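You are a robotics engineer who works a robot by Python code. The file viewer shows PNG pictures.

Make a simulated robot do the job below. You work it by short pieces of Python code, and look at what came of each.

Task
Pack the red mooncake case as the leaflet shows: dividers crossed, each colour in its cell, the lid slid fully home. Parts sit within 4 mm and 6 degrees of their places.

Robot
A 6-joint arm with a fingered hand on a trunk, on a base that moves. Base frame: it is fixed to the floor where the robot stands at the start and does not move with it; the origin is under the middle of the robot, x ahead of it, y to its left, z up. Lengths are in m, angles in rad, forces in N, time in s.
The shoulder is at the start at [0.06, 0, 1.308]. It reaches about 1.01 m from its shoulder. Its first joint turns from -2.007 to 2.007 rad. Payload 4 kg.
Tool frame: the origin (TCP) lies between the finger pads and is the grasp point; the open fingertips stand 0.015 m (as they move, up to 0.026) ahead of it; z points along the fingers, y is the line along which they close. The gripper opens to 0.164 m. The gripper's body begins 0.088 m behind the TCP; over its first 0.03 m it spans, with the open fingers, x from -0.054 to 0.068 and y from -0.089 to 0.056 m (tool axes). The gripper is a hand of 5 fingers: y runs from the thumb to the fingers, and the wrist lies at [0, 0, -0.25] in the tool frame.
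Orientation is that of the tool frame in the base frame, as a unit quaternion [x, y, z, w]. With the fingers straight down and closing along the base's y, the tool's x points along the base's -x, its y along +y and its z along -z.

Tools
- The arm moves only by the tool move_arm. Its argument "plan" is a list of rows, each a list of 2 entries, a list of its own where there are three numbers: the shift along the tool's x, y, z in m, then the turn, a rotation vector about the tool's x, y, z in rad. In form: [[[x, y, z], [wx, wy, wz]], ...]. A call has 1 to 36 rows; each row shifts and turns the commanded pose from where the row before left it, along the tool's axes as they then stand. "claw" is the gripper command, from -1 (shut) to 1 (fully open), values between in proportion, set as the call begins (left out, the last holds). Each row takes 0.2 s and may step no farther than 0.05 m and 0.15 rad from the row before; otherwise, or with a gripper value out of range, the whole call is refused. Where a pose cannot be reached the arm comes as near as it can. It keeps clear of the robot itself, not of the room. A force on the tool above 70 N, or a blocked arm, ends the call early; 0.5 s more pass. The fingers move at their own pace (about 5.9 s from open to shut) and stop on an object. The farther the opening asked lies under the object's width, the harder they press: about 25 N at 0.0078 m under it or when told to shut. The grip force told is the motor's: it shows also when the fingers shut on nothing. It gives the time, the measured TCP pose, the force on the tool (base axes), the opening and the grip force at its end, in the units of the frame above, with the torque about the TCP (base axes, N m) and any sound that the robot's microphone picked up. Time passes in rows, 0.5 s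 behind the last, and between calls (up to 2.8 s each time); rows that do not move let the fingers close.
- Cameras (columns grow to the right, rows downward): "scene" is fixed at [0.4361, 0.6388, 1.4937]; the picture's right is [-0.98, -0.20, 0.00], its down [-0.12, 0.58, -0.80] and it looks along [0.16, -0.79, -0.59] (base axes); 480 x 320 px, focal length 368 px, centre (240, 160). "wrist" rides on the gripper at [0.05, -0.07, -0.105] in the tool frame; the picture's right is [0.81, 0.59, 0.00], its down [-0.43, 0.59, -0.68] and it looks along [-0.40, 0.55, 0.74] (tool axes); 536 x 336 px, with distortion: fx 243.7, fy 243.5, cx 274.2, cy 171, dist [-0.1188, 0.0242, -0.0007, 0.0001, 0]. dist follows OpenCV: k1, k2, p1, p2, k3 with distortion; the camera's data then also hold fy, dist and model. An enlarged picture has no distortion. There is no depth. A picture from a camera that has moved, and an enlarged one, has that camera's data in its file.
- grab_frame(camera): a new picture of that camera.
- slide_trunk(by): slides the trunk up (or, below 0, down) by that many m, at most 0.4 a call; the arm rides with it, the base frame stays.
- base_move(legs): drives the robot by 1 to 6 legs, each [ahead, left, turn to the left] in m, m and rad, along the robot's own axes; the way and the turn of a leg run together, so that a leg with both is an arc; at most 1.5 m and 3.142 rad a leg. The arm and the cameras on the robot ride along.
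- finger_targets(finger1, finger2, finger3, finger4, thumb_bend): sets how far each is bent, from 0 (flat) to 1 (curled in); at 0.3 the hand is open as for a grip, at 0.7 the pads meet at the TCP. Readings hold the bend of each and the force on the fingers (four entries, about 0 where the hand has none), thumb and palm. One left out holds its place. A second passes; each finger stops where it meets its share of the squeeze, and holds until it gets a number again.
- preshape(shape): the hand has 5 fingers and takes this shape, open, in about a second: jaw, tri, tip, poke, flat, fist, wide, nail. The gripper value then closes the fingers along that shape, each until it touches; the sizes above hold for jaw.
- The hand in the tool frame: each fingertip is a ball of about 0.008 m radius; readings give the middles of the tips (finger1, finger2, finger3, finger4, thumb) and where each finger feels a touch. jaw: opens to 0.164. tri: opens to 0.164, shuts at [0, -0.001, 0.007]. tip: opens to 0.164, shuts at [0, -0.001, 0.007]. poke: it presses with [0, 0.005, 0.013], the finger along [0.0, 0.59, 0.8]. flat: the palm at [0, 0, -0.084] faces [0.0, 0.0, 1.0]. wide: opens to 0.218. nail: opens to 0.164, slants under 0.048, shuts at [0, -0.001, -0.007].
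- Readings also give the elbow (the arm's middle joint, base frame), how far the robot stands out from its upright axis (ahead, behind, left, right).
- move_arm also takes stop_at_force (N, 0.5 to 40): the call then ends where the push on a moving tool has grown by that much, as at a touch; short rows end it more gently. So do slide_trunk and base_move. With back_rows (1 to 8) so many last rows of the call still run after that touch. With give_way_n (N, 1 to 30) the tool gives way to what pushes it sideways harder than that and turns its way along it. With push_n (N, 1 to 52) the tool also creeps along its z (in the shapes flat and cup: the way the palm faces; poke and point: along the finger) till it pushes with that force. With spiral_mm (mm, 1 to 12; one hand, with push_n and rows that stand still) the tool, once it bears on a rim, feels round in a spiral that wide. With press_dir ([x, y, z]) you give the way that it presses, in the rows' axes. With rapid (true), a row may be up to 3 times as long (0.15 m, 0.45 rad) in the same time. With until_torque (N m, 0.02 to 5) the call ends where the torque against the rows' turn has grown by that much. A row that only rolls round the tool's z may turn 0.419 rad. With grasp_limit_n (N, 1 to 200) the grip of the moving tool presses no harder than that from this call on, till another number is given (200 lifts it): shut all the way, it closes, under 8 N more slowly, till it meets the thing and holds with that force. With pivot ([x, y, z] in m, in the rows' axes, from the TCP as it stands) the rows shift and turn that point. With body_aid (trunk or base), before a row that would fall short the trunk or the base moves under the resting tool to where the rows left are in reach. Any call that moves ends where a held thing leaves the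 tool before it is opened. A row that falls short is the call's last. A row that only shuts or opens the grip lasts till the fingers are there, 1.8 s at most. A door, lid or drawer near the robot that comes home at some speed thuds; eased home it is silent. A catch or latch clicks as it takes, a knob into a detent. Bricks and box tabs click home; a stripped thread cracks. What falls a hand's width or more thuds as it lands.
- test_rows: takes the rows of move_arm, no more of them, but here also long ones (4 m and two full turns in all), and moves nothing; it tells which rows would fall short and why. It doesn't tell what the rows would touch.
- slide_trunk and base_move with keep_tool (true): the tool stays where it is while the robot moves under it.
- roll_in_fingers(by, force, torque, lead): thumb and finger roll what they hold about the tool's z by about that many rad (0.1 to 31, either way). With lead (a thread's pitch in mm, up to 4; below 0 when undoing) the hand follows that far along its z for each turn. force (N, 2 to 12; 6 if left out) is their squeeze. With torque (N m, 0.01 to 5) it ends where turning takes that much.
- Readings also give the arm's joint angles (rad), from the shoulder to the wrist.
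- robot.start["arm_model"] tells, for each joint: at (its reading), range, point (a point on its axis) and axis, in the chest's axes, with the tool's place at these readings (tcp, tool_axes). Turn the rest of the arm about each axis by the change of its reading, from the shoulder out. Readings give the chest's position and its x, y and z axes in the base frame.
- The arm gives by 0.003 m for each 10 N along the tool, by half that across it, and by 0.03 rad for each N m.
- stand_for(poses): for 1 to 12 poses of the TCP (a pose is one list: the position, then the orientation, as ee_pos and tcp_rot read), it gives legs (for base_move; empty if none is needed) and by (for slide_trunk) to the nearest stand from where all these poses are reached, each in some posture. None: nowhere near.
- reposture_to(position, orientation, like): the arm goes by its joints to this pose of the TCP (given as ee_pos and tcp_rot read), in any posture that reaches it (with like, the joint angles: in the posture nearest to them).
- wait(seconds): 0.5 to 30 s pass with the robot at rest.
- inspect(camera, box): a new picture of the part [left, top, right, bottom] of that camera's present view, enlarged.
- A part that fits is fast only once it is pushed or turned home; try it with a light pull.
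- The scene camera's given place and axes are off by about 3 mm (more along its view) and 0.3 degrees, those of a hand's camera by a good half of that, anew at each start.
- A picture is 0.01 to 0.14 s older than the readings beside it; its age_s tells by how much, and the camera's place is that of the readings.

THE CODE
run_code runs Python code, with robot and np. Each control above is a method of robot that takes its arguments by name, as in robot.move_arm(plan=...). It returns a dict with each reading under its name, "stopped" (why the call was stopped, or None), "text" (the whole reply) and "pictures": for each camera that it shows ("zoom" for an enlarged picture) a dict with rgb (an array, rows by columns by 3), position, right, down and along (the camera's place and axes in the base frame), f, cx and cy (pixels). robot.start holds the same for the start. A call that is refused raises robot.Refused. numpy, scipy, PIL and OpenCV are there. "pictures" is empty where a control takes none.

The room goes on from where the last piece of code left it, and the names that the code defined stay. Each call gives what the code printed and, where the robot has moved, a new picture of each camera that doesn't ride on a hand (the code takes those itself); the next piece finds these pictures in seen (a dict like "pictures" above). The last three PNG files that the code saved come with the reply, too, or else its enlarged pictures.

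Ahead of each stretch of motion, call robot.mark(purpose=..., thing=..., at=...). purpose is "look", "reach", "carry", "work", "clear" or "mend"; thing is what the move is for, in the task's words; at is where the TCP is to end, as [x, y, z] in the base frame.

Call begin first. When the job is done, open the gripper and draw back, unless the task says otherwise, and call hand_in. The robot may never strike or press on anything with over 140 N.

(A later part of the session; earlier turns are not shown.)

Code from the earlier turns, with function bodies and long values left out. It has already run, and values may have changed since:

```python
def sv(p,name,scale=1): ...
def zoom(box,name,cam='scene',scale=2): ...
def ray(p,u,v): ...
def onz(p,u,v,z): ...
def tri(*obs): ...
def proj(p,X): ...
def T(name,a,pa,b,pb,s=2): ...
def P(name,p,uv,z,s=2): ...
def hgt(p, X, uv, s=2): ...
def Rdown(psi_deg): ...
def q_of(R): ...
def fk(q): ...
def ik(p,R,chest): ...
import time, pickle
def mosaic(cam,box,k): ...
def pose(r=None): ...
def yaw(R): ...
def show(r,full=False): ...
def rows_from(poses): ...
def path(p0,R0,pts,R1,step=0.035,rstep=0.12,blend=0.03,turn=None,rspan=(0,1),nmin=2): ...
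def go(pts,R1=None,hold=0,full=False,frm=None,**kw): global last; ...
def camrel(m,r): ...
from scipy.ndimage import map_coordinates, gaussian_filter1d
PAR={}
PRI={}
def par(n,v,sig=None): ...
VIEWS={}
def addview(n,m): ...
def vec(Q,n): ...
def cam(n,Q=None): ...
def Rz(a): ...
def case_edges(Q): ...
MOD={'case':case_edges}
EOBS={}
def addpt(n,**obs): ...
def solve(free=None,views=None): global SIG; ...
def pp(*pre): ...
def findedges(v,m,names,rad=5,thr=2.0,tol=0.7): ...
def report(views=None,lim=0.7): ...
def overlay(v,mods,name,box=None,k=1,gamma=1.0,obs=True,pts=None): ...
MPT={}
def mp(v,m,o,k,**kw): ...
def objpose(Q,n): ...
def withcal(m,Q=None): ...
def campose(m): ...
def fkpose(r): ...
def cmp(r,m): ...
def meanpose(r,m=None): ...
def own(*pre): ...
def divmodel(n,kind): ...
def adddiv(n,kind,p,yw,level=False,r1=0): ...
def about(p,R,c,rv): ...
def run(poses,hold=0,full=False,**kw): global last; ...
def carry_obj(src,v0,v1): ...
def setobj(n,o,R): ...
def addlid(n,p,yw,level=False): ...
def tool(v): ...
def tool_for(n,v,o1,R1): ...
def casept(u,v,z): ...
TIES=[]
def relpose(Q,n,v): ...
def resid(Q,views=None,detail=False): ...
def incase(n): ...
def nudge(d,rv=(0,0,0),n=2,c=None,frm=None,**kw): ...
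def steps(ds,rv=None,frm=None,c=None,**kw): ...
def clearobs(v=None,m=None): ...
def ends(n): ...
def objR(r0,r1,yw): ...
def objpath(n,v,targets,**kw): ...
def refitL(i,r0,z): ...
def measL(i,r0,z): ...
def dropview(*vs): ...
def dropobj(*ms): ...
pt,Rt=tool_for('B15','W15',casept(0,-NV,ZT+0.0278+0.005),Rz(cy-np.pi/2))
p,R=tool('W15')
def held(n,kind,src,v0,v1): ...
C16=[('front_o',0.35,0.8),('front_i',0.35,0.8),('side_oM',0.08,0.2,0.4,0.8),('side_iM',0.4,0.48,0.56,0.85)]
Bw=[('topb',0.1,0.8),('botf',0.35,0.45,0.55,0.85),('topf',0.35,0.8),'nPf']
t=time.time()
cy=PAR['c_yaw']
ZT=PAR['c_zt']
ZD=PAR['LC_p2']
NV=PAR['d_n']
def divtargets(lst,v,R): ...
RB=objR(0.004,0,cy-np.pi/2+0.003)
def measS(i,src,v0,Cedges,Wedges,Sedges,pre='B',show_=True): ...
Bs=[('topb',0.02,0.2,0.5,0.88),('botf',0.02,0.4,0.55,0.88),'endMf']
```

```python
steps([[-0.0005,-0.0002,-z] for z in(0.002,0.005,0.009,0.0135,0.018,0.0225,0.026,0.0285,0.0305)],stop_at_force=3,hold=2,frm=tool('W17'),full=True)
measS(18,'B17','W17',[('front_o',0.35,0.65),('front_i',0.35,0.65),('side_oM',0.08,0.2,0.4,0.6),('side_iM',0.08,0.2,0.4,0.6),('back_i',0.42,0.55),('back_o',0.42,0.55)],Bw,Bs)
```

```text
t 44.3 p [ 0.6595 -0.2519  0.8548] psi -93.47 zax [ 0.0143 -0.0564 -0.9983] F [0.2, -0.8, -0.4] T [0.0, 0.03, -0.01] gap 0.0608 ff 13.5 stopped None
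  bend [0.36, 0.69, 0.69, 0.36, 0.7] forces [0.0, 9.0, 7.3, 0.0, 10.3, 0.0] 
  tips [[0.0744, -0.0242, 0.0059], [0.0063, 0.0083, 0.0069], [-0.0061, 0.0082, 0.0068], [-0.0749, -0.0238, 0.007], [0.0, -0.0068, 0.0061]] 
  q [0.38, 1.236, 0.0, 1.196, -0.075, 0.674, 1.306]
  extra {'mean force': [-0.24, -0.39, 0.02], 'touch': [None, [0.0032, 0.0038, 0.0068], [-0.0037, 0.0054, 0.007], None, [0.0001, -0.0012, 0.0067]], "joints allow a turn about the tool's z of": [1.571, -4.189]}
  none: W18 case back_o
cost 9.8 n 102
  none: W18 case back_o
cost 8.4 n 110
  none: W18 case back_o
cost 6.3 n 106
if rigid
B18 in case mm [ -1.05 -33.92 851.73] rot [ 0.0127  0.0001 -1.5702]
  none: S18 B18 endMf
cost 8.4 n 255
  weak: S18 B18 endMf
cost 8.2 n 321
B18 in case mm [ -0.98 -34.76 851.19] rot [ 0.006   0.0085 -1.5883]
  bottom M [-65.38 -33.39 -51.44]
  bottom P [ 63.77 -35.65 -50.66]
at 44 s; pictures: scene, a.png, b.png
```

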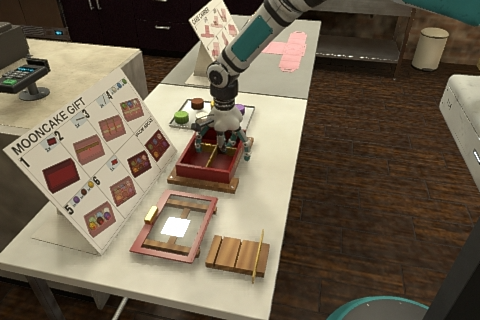

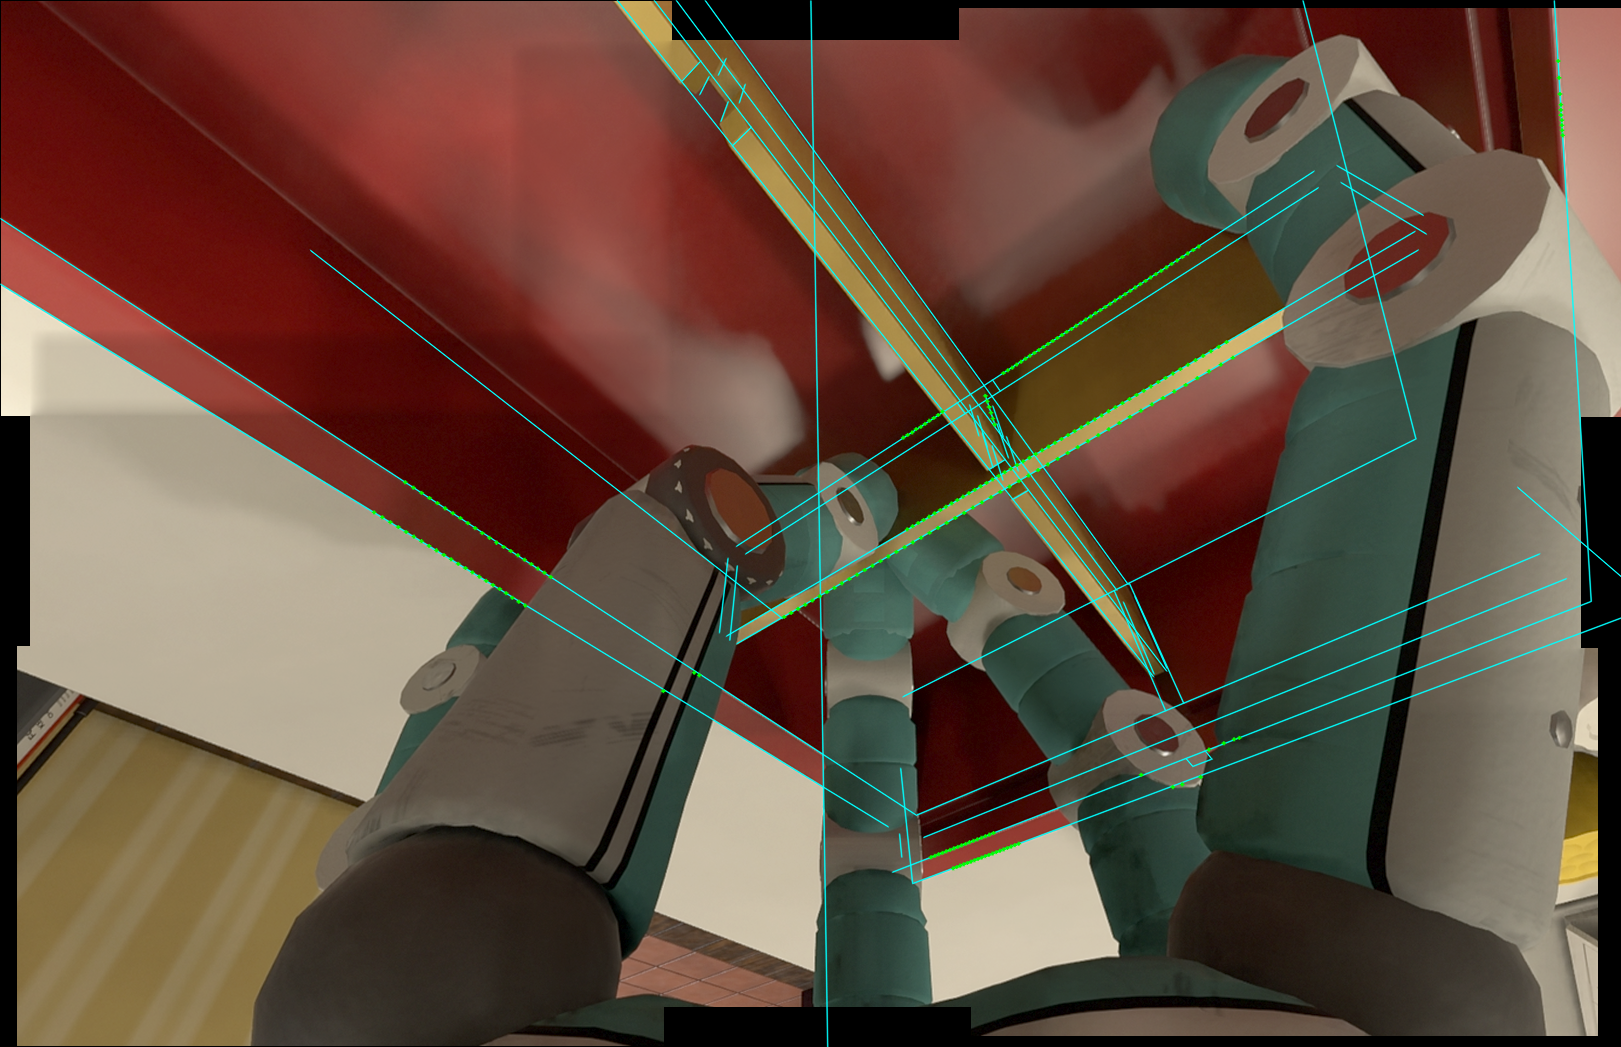

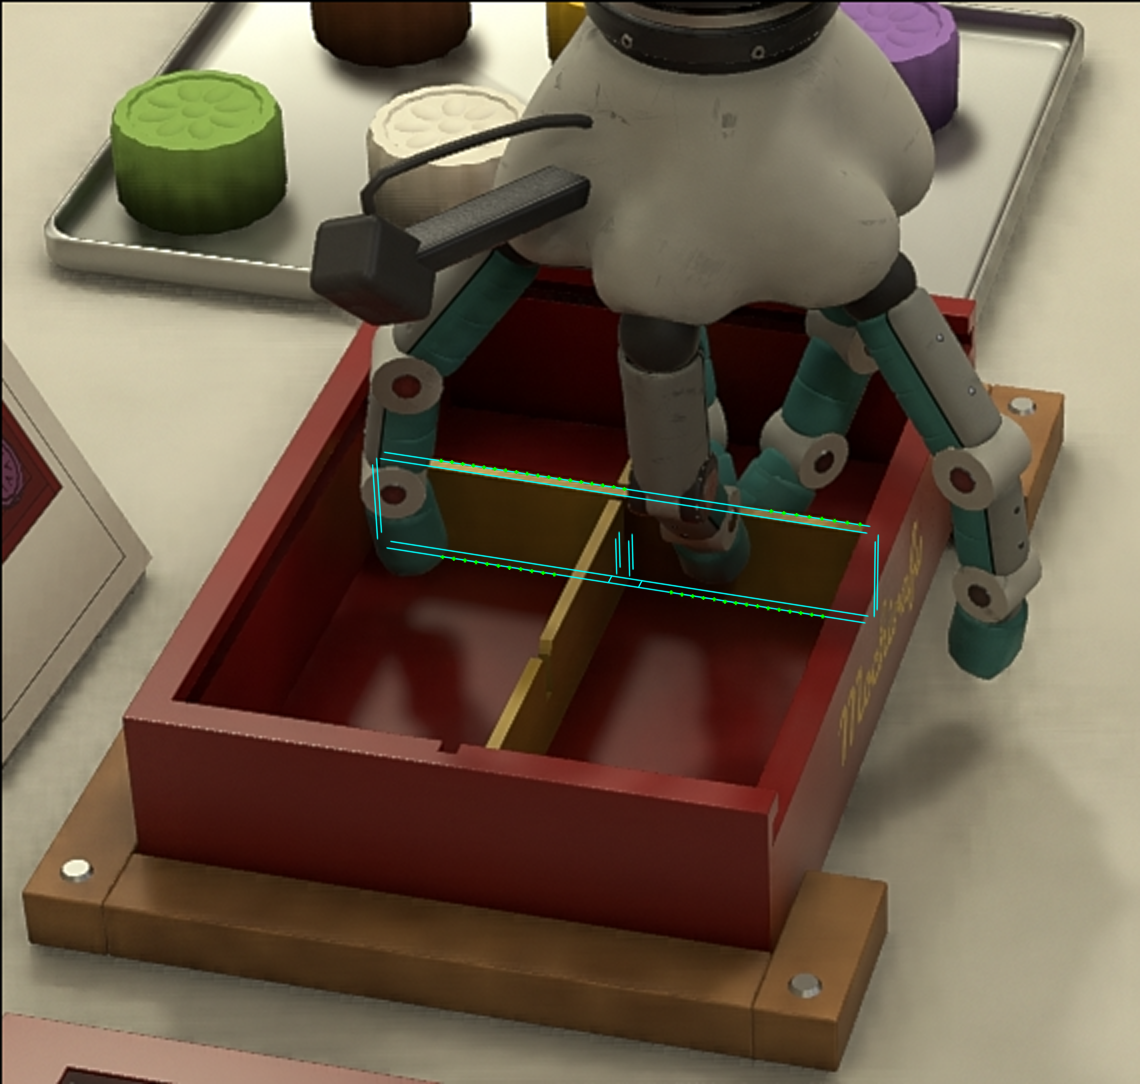

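```python
dropview('W17','S17','W18','S18');dropobj('B17','B18')
addview('S19',mosaic('scene',[200,220,280,292],6))
adddiv('A2','S',vec(PAR,'A1_p')+[0.001,0,0],PAR['A1_r2'],True);PRI['A2_p2']=(PAR['A1_p2'],1e-4);PRI['A2_p1']=(PAR['A1_p1'],3e-4)
for rad in(4,2):
    findedges('S19','A2',['topb','endPb'],rad);solve(own('A2'),['S19'])
pp('A2')
robot.mark(purpose='clear',thing='first short divider',at=[0.66,-0.252,0.92])
last=robot.finger_targets(finger2=0.64,finger3=0.64,thumb_bend=0.64);show(last,True)
o,Ro=objpose(PAR,'A2');g=o+Rz(PAR['A2_r2'])@[-0.0008,-0.031,0.0012]
robot.mark(purpose='reach',thing='second short divider',at=list(map(float,g)))
p,R=meanpose(last)
go([[p[0],p[1],0.935],[g[0],g[1],0.92],g],Rdown(np.degrees(PAR['A2_r2'])),frm=(p,R),step=0.025,blend=0.03,rspan=(0.12,0.85),hold=1,full=True)
addview('W20',mosaic('wrist',[70,0,440,215],3));cmp(last,VIEWS['W20'])
overlay('W20',['A2','D0'],'a.png');z=zoom([165,120,265,195],'b.png')
```

```text
cost 0.1 n 63
cost 0.1 n 63
A2_p0=0.4967(0.1)  A2_p1=0.1209(0.3)  A2_p2=0.8549(0.1)  A2_r0=0.0000(0.1)  A2_r1=0.0026(10.1)  A2_r2=-0.0081(2.2)
t 45.3 p [ 0.6595 -0.2517  0.8546] psi -93.24 zax [ 0.0124 -0.0564 -0.9983] F [-0.4, 0.4, 0.2] T [0.0, 0.01, 0.0] gap 0.0587 ff 0.1 stopped None
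  bend [0.36, 0.64, 0.64, 0.36, 0.63] forces [0.1, 0.0, 0.0, 0.0, 0.0, 0.1] 
  tips [[0.0744, -0.0242, 0.0059], [0.0119, 0.0162, 0.0063], [-0.0116, 0.0153, 0.0054], [-0.0749, -0.0238, 0.007], [-0.0002, -0.021, 0.0062]] 
  q [0.38, 1.236, 0.0, 1.196, -0.075, 0.674, 1.304]
  extra {'mean force': [0.2, 0.17, 0.32]}
t 50.3 p [0.4958 0.0897 0.8568] psi -0.32 zax [-0.0014  0.0042 -1.    ] F [-1.2, 0.3, 0.6] T [0.0, -0.01, 0.02] gap 0.0587 ff 0.0 stopped None
  bend [0.36, 0.64, 0.64, 0.36, 0.64] forces [0.0, 0.1, 0.0, 0.0, 0.1, 0.1] 
  tips [[0.0744, -0.0242, 0.0059], [0.0119, 0.0162, 0.0063], [-0.0116, 0.0153, 0.0054], [-0.0749, -0.0238, 0.007], [-0.0007, -0.02, 0.0074]] 
  q [-0.199, 0.923, 0.0, 1.969, 0.023, 0.25, 0.182]
  extra {"joints allow a turn about the tool's z of": [2.793, -3.142]}
    read [0.4958 0.0897 0.8568] psi -0.32 [-0.0014  0.0042 -1.    ]
    cam [0.4943 0.0894 0.8555] psi -0.34 [-0.      0.0061 -1.    ]
    fk [0.4943 0.0905 0.8565] psi -0.30 [-0.0026  0.0035 -1.    ]
at 50 s; pictures: scene, a.png, b.png
```

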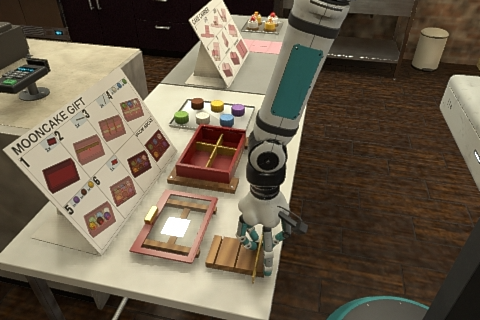

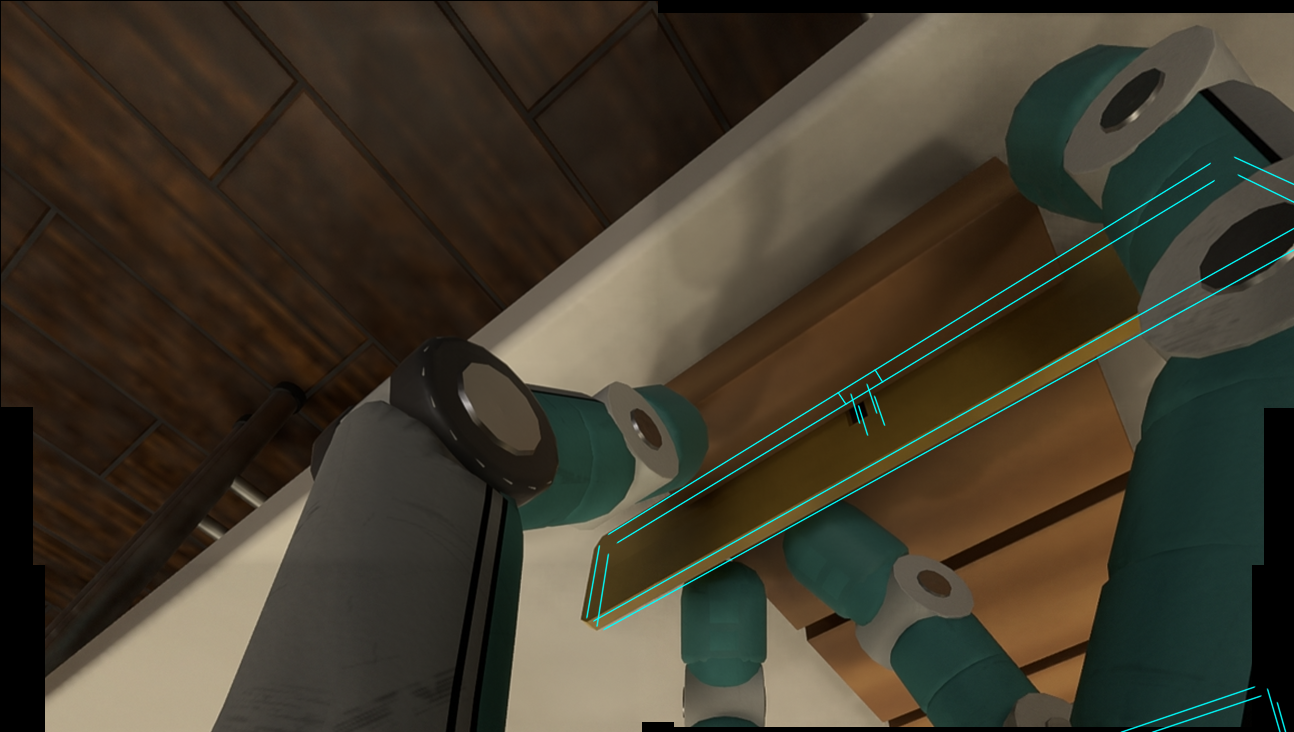

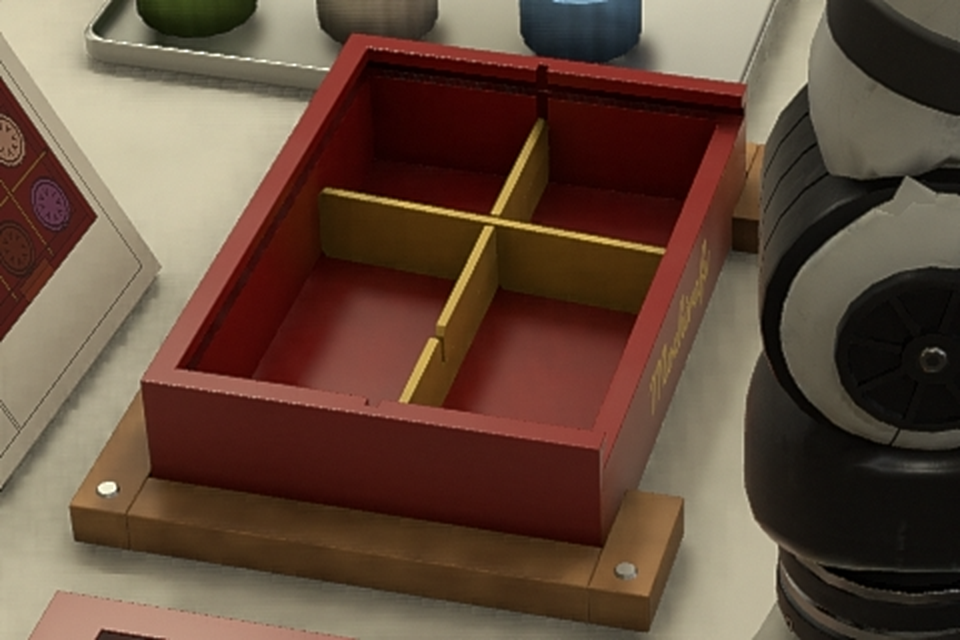

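```python
dropview('W20')
last=robot.finger_targets(finger2=0.73,finger3=0.73,thumb_bend=0.72);show(last,True)
robot.mark(purpose='carry',thing='second short divider',at=[0.659,-0.186,0.854])
steps([[0.0003,0,z] for z in(0.002,0.007,0.014,0.022,0.028)],full=True)
addview('W21',mosaic('wrist',[70,0,490,290],3));cmp(last,VIEWS['W21'])
addview('S21',mosaic('scene',[215,210,295,292],6))
held('A21','S','B15','W15','W21');PAR['A21_p1']+=0.003
overlay('W21',['A21','D0'],'a.png');overlay('S21',['A21'],'b.png',k=2)
```

```text
t 51.6 p [0.4958 0.0896 0.8569] psi -0.32 zax [-0.0014  0.0042 -1.    ] F [0.1, -0.1, -0.7] T [-0.02, -0.02, -0.04] gap 0.0607 ff 12.0 stopped None
  bend [0.36, 0.69, 0.69, 0.36, 0.7] forces [0.1, 7.3, 7.2, 0.1, 9.1, 0.1] 
  tips [[0.0744, -0.0242, 0.0059], [0.0056, 0.0082, 0.0058], [-0.0062, 0.0076, 0.0068], [-0.0749, -0.0238, 0.007], [0.0003, -0.0071, 0.0059]] 
  q [-0.199, 0.922, 0.0, 1.97, 0.023, 0.25, 0.183]
  extra {'mean force': [0.02, -0.31, 0.05], 'touch': [None, [0.0035, 0.0038, 0.0055], [-0.0042, 0.004, 0.007], None, [-0.0003, -0.0011, 0.0062]]}
t 53.0 p [0.496  0.0908 0.8834] psi -0.32 zax [-0.0014  0.0042 -1.    ] F [0.0, -0.2, 0.1] T [0.0, 0.0, -0.01] gap 0.0612 ff 13.4 stopped None
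  bend [0.36, 0.68, 0.68, 0.36, 0.7] forces [0.0, 8.4, 8.3, 0.0, 11.1, 0.1] 
  tips [[0.0744, -0.0242, 0.0059], [0.0058, 0.0079, 0.0066], [-0.0059, 0.0086, 0.0074], [-0.0749, -0.0238, 0.007], [0.0003, -0.0042, 0.0062]] 
  q [-0.199, 0.85, 0.0, 2.004, 0.019, 0.288, 0.187]
  extra {'touch': [None, [0.0043, 0.0053, 0.0069], [-0.0041, 0.005, 0.0071], None, [0.0003, 0.0003, 0.0055]], "joints allow a turn about the tool's z of": [2.793, -3.142]}
    read [0.496  0.0908 0.8834] psi -0.32 [-0.0014  0.0042 -1.    ]
    cam [0.4937 0.0914 0.8838] psi -0.35 [-0.001   0.0041 -1.    ]
    fk [0.4945 0.0905 0.8838] psi -0.35 [-0.0025  0.0034 -1.    ]
at 53 s; pictures: scene, a.png, b.png
```

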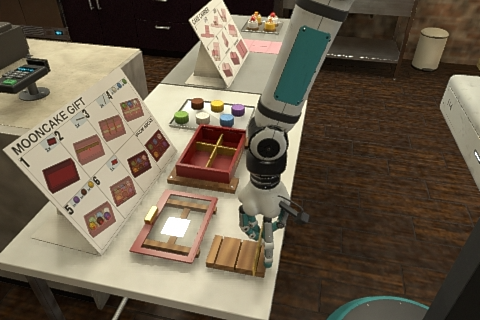

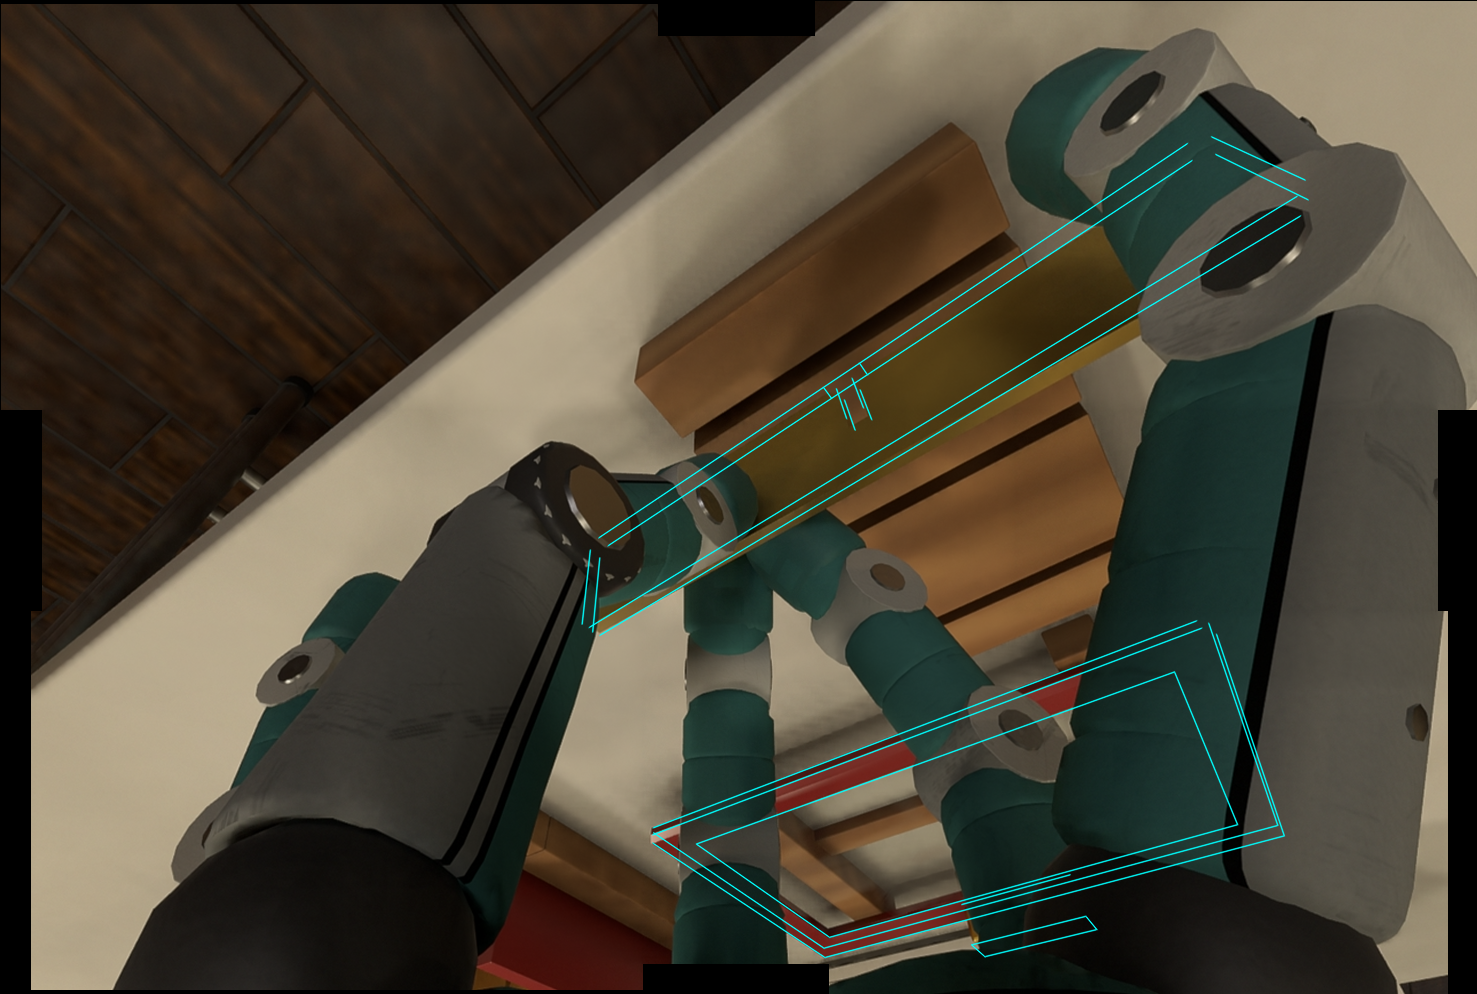

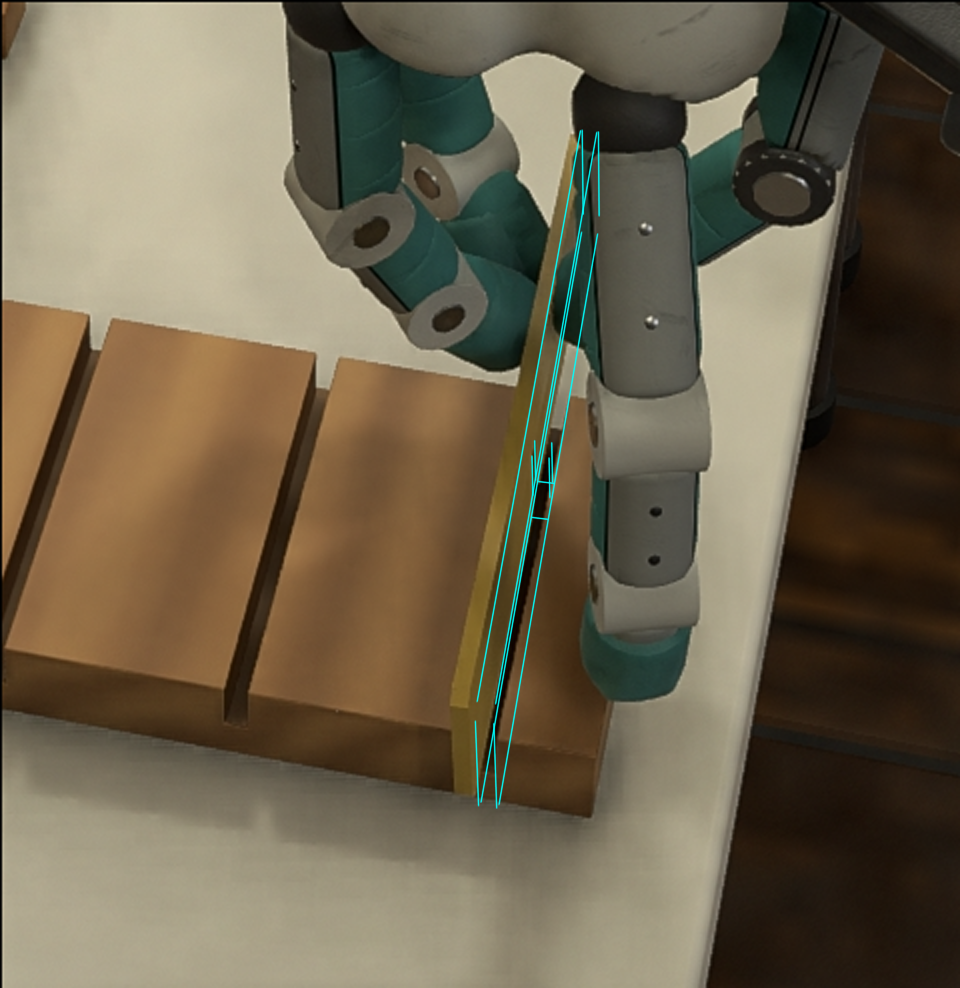

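```python
mp('S21','A21',(0,0),2,endPb1=(456,792),endPf1=(474,795),endPb0=(451,706),endPf0=(469,708),topb0=(572,136))
solve(own('A21'),['S21'])
for rad in(5,2):
    findedges('W21','D0',[('win1',0.3,0.55,0.87,0.93),('noseb',0.35,0.55,0.85,0.9),('tail',0.65,0.98),('win0',0.65,0.98),('sideP',0.02,0.25),('winP',0.02,0.3)],rad);solve(own('W21'),['W21'])
PAR.update(A21_p0=0.4982,A21_p1=0.1215,A21_p2=0.8825,A21_r0=-0.02,A21_r1=0.06,A21_r2=-0.015)
for rad in(10,5,2):
    findedges('W21','A21',[('topb',0.1,0.8),('botf',0.6,0.85)]+([('topf',0.35,0.8),'nPf'] if rad<8 else []),rad)
    if rad<8: findedges('S21','A21',[('topb',0.02,0.98),'endPb',('botf',0.3,0.98)],min(rad,3))
    solve(own('A21','W21'),['W21','S21'])
report(['W21','S21']);pp('A21');pp('W21')
overlay('W21',['A21'],'a.png',box=(580,200,1200,680),k=2,gamma=0.6)
addview('S22',mosaic('scene',[165,105,260,195],6))
old={k:PAR[k] for k in('c_x','c_y','c_yaw')}
CS=['back_o','back_i','front_i','front_bot','side_oP','side_oM','side_iM','vbP','vfP']
for v in('S0','S6','S16','S22'):
    keep={k:x for k,x in EOBS.items() if k[0]==v and k[1]=='case'}
    findedges(v,'case',CS,2.5);solve(lambda k:k in old,[v]);print(v,[round(PAR[k],5) for k in old]);clearobs(v,'case');EOBS.update(keep)
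    new={k:PAR[k] for k in old};PAR.update(old)
```

```text
cost 0.3 n 16
cost 4.7 n 97
cost 4.9 n 106
cost 9.1 n 204
  none: W21 A21 nPf
cost 11.0 n 347
  none: W21 A21 nPf
cost 11.0 n 347
A21_p0=0.4976(0.1)  A21_p1=0.1205(0.4)  A21_p2=0.8816(0.4)  A21_r0=0.0087(3.2)  A21_r1=0.0671(3.6)  A21_r2=-0.0024(1.5)
W21_t0=0.0006(0.3)  W21_r0=0.0004(0.7)  W21_t1=0.0003(0.3)  W21_r1=-0.0000(0.9)  W21_t2=0.0007(0.5)  W21_r2=0.0004(0.9)
cost 31.4 n 1070
S0 [0.68809, -0.22159, -0.02527]
cost 3.7 n 350
S6 [0.68814, -0.22155, -0.02509]
cost 11.6 n 416
S16 [0.6878, -0.22063, -0.02547]
cost 2.0 n 340
S22 [0.6878, -0.22062, -0.02534]
at 53 s; pictures: a.png
```

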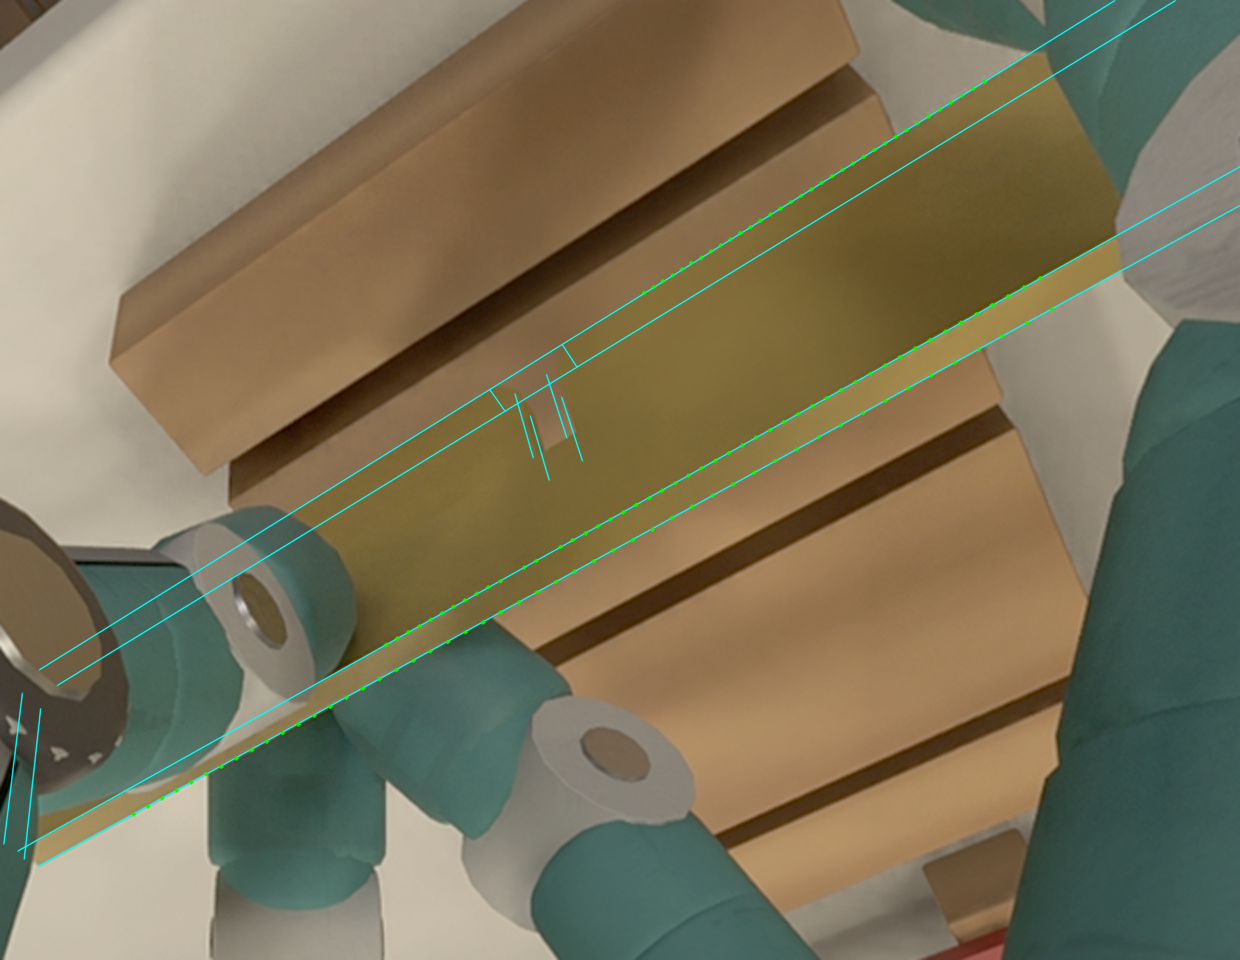

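```python
for k in('x','y','yaw'): par('c0_'+k,PAR['c_'+k],0.02)
MOD['case0']=lambda Q:case_edges(dict(Q,c_x=Q['c0_x'],c_y=Q['c0_y'],c_yaw=Q['c0_yaw']))
for D in(EOBS,MPT):
    for k in [k for k in D if k[1]=='case' and k[0] in('S0','W0','W1','W6')]: D[(k[0],'case0')+k[2:]]=D.pop(k)
PAR.update(new);findedges('S22','case',CS,2);PRI['LC_p1']=(PAR['c_y'],0.0004)
mp('W21','A21',(580,200),2,nPf0=(574,433),nMf0=(540,454),nMf1=(522,391))
TIES.append(('B15','W15','B16','W16'))
solve();report();pp('c_','z0','c0');pp('scene','wrist');pp('A21');incase('LC')
cy=PAR['c_yaw'];ZT=PAR['c_zt'];ZD=PAR['LC_p2']
pt,Rt=tool_for('A21','W21',casept(-0.0005,NV+0.001,ZT+0.028+0.005),Rz(cy-np.pi/2));p,R=tool('W21');print(p,pt,yaw(Rt),Rt[:,2])
go([[p[0],p[1],0.935],[pt[0],pt[1],0.935],pt],Rt,frm=(p,R),step=0.027,rstep=0.11,blend=0.03,rspan=(0.04,0.92),hold=1,full=True)
C23=[('front_o',0.3,0.9),('front_i',0.3,0.9),('side_oM',0.2,0.8),('side_iM',0.2,0.48,0.56,0.85),('back_i',0.02,0.3),('back_o',0.02,0.3)]
measS(23,'A21','W21',C23,Bw,Bs,pre='A')
```

```text
cost 167.6 n 6890
   ('S0', 'D0', 'noseb') 8 mean -0.60 rms 1.09
   ('S16', 'B16', 'endMf') 7 mean -0.68 rms 0.80
   ('S16', 'B16', 'nPf') 3 mean 0.96 rms 0.97
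c_x=0.6878(0.5)  c_y=-0.2209(0.4)  c_yaw=-0.0250(1.4)  c_a=0.0765(0.1)  c_b=0.1110(0.1)  c_w=0.0088(0.0)  c_zt=0.8740(0.4)  c_zf=0.8620(0.4)  c_zg=0.8685(0.5)  c_gd=0.0049(0.1)  c_zfl=0.8248(2.0)  z0=0.8185(0.5)  c_sw=0.0020(0.1)  c_sd=0.0040(0.1)  c0_x=0.6881(0.5)  c0_y=-0.2218(0.4)  c0_yaw=-0.0247(1.4)
scene_t0=-0.0014(1.3)  scene_r0=-0.0055(0.6)  scene_t1=0.0038(0.8)  scene_r1=0.0051(1.1)  scene_t2=-0.0017(1.5)  scene_r2=-0.0056(1.0)  wrist_t0=-0.0021(0.6)  wrist_r0=0.0013(0.6)  wrist_t1=-0.0001(0.5)  wrist_r1=0.0044(1.1)  wrist_t2=0.0011(0.6)  wrist_r2=0.0012(1.0)
A21_p0=0.4972(0.6)  A21_p1=0.1208(0.7)  A21_p2=0.8819(0.5)  A21_r0=0.0101(3.0)  A21_r1=0.0646(3.6)  A21_r2=-0.0012(1.9)
LC in case mm [ -0.15   0.26 852.91] rot [-0.     -0.0046  0.0002]
[0.4948 0.0911 0.8834] [ 0.6586 -0.1821  0.9087] -91.68562693809987 [-0.0071 -0.0631 -0.998 ]
t 57.4 p [ 0.6584 -0.1859  0.9087] psi -92.06 zax [-0.0072 -0.0679 -0.9977] F [0.4, -0.1, 0.0] T [-0.01, 0.03, -0.03] gap 0.0612 ff 13.9 stopped None
  bend [0.36, 0.68, 0.68, 0.36, 0.7] forces [0.0, 8.4, 8.4, 0.0, 11.1, 0.1] 
  tips [[0.0744, -0.0242, 0.0059], [0.0058, 0.0079, 0.0066], [-0.0059, 0.0086, 0.0074], [-0.0749, -0.0238, 0.007], [0.0003, -0.0042, 0.0062]] 
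  q [0.276, 1.073, 0.0, 1.358, -0.103, 0.702, 1.408]
  extra {'touch': [None, [0.0039, 0.005, 0.0076], [-0.0042, 0.0055, 0.007], None, [-0.0002, 0.0009, 0.0063]], "joints allow a turn about the tool's z of": [1.571, -4.363]}
  weak: W23 case side_oM
  weak: W23 case side_iM
  none: W23 case back_o
cost 92.4 n 55
  none: W23 case back_o
cost 25.5 n 63
  none: W23 case back_o
cost 8.2 n 60
if rigid
A23 in case mm [ -1.35  31.35 906.55] rot [-0.0007 -0.005  -1.574 ]
cost 10.3 n 298
cost 10.0 n 294
   ('W23', 'case', 'back_i') 3 mean 0.04 rms 1.03
A23 in case mm [ -1.3   30.69 905.75] rot [-0.0003  0.0093 -1.57  ]
  bottom M [-65.74  30.9    3.72]
  bottom P [63.13 31.    3.68]
at 57 s; pictures: scene, a.png, b.png
```

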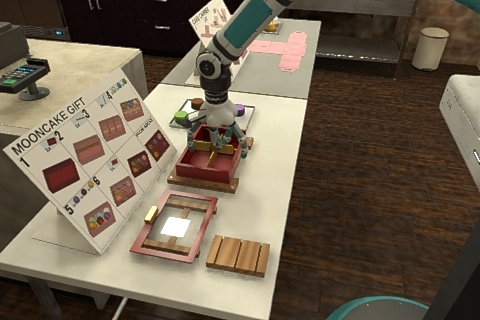

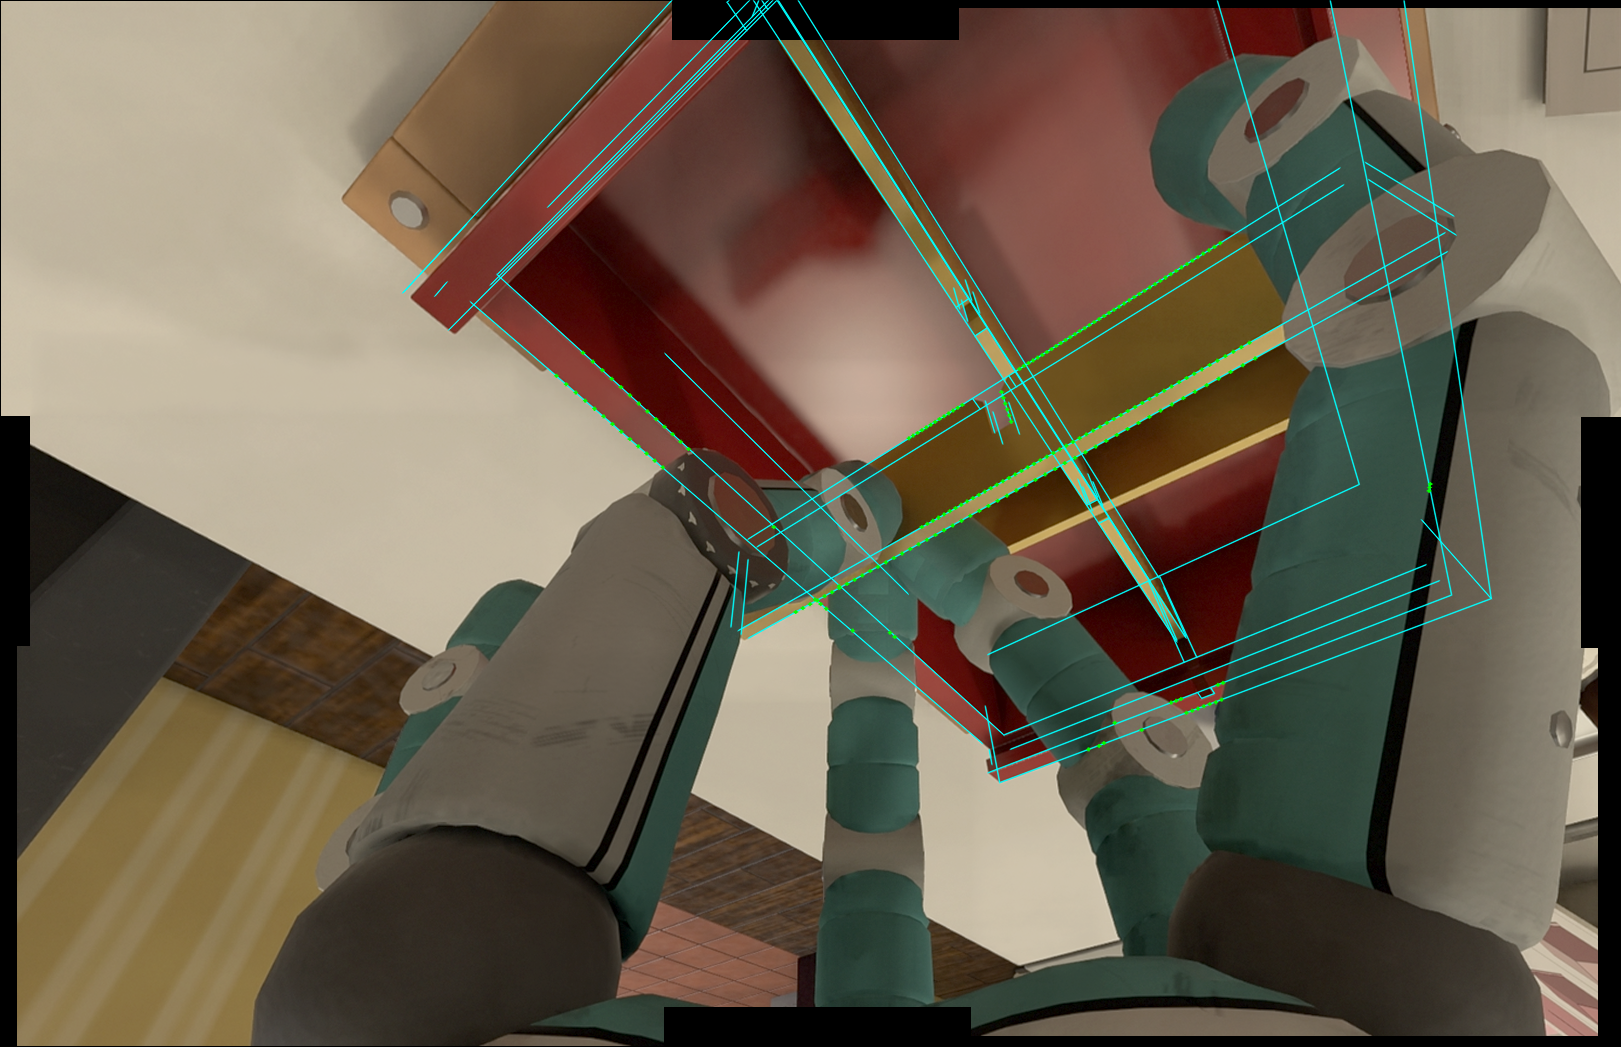

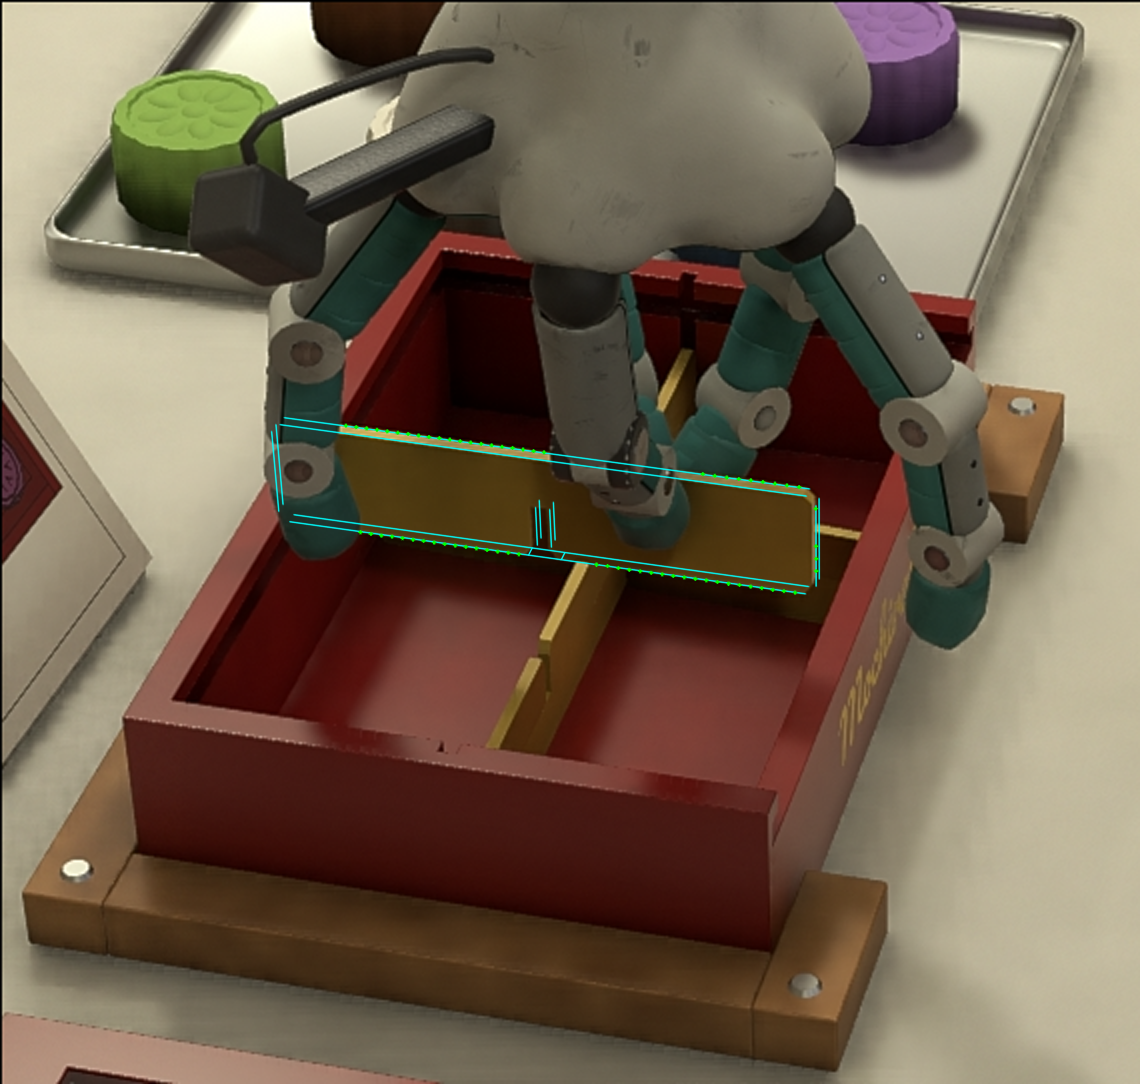

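```python
def isred(c): return c[0]>1.45*c[1] and c[2]>0.62*c[1] or c[0]>3*c[1]
def isyel(c): return 1.1<c[0]/max(c[1],1)<1.9 and c[2]<0.68*c[1]
def isteal(c): return c[1]>1.08*c[0]
def findedges(v,m,names,rad=5,thr=2.0,tol=0.7,quiet=True):
    c=cam(v);E=MOD[m](PAR);im=c['rgb'].astype(np.float32);ok=isred if m.startswith(('case','D')) else isyel
    for e in names:
        rng=(0.03,0.97)
        if isinstance(e,tuple): e,rng=e[0],e[1:]
        okk=(lambda c:True) if e.startswith('h') else ok
        A,B=E[e];EOBS.pop((v,m,e),None)
        if min((A-c['position'])@c['along'],(B-c['position'])@c['along'])<0.005: continue
        a,b=proj(c,E[e]);L=np.linalg.norm(b-a);d=(b-a)/L;nrm=np.array([-d[1],d[0]])
        ts=np.concatenate([np.linspace(r0,r1,int(np.clip(L*(r1-r0)/5,3,90))) for r0,r1 in zip(rng[::2],rng[1::2])])
        q=proj(c,A+ts[:,None]*(B-A));offs=np.arange(-rad-3,rad+3.01,0.25);got=[]
        for x in q:
            if not(rad+8<x[0]<im.shape[1]-rad-8 and rad+8<x[1]<im.shape[0]-rad-8): continue
            g=x[None,None]+offs[:,None,None]*nrm+np.arange(-2,3)[None,:,None]*d-0.5
            pr=np.stack([map_coordinates(im[...,k],[g[...,1],g[...,0]],order=1).mean(1) for k in range(3)],1)
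            gr=np.linalg.norm(gaussian_filter1d(pr,3,axis=0,order=1),axis=1)*4;gr[:12]=0;gr[-12:]=0
            i=gr.argmax()
            if gr[i]<thr or i<=12 or i>=len(offs)-13: continue
            s1,s2=pr[i-11],pr[i+11]
            if not(okk(s1) or okk(s2)) or isteal(s1) or isteal(s2) or min(s1.sum(),s2.sum())<6: continue
            o=offs[i]+0.25*0.5*(gr[i-1]-gr[i+1])/(gr[i-1]-2*gr[i]+gr[i+1]-1e-9);got.append([(x-a)@d,o,*(x+o*nrm)])
        if len(got)<4: continue
        G=np.array(got);best=None;rs=np.random.RandomState(0)
        for _ in range(150):
            i,j=rs.choice(len(G),2,replace=False);k=(G[j,1]-G[i,1])/(G[j,0]-G[i,0])
            inl=np.abs(G[:,1]-G[i,1]-k*(G[:,0]-G[i,0]))<tol
            if abs(k)<0.12 and(best is None or inl.sum()>best.sum()): best=inl
        if best is not None and best.sum()>=max(4,0.35*len(G)): EOBS[(v,m,e)]=G[best,2:]
CALL=['front_o','front_i','side_oM','side_iM','side_oP','side_iP','back_i','back_o']
def fitview(W,rads=(10,4,2),lc=True):
    for rad in rads:
        findedges(W,'case',CALL if rad<6 else ['front_o','side_oM','side_oP','back_o'],rad)
        if rad<3 and lc: findedges(W,'LC',['topf','topb'],rad)
        solve(own(W),[W])
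def measS(i,src,v0,Wedges,Sedges,pre='B',new=True):
    W,S,B=f'W{i}',f'S{i}',f'{pre}{i}'
    if new: addview(W,mosaic('wrist',[30,0,490,300],3));addview(S,mosaic('scene',[165,105,260,195],6))
    clearobs(m=B);fitview(W)
    held(B,'S',src,v0,W);print('if rigid');incase(B)
    for rad in(3,2):
        findedges(W,B,Wedges,rad);findedges(S,B,Sedges,rad);solve(own(B,W),[W,S])
    report([W,S]);incase(B);ends(B)
    overlay(W,[B,'LC','case'],'a.png',gamma=0.7)
measS(23,'A21','W21',Bw,Bs,pre='A',new=False)
```

```text
cost 70.1 n 108
cost 55.4 n 181
cost 30.1 n 261
if rigid
A23 in case mm [ -1.11  32.33 907.24] rot [ 0.0006 -0.0049 -1.574 ]
cost 34.7 n 526
cost 38.2 n 521
   ('W23', 'case', 'side_oP') 24 mean -1.06 rms 1.06
   ('W23', 'case', 'side_iP') 28 mean 1.14 rms 1.14
   ('W23', 'case', 'back_o') 4 mean -0.92 rms 1.51
   ('S23', 'A23', 'endMf') 4 mean -0.18 rms 1.09
A23 in case mm [ -0.98  31.69 906.48] rot [-0.0033  0.0095 -1.5737]
  bottom M [-65.5   32.14   4.64]
  bottom P [63.36 31.77  4.22]
at 57 s; pictures: a.png
```

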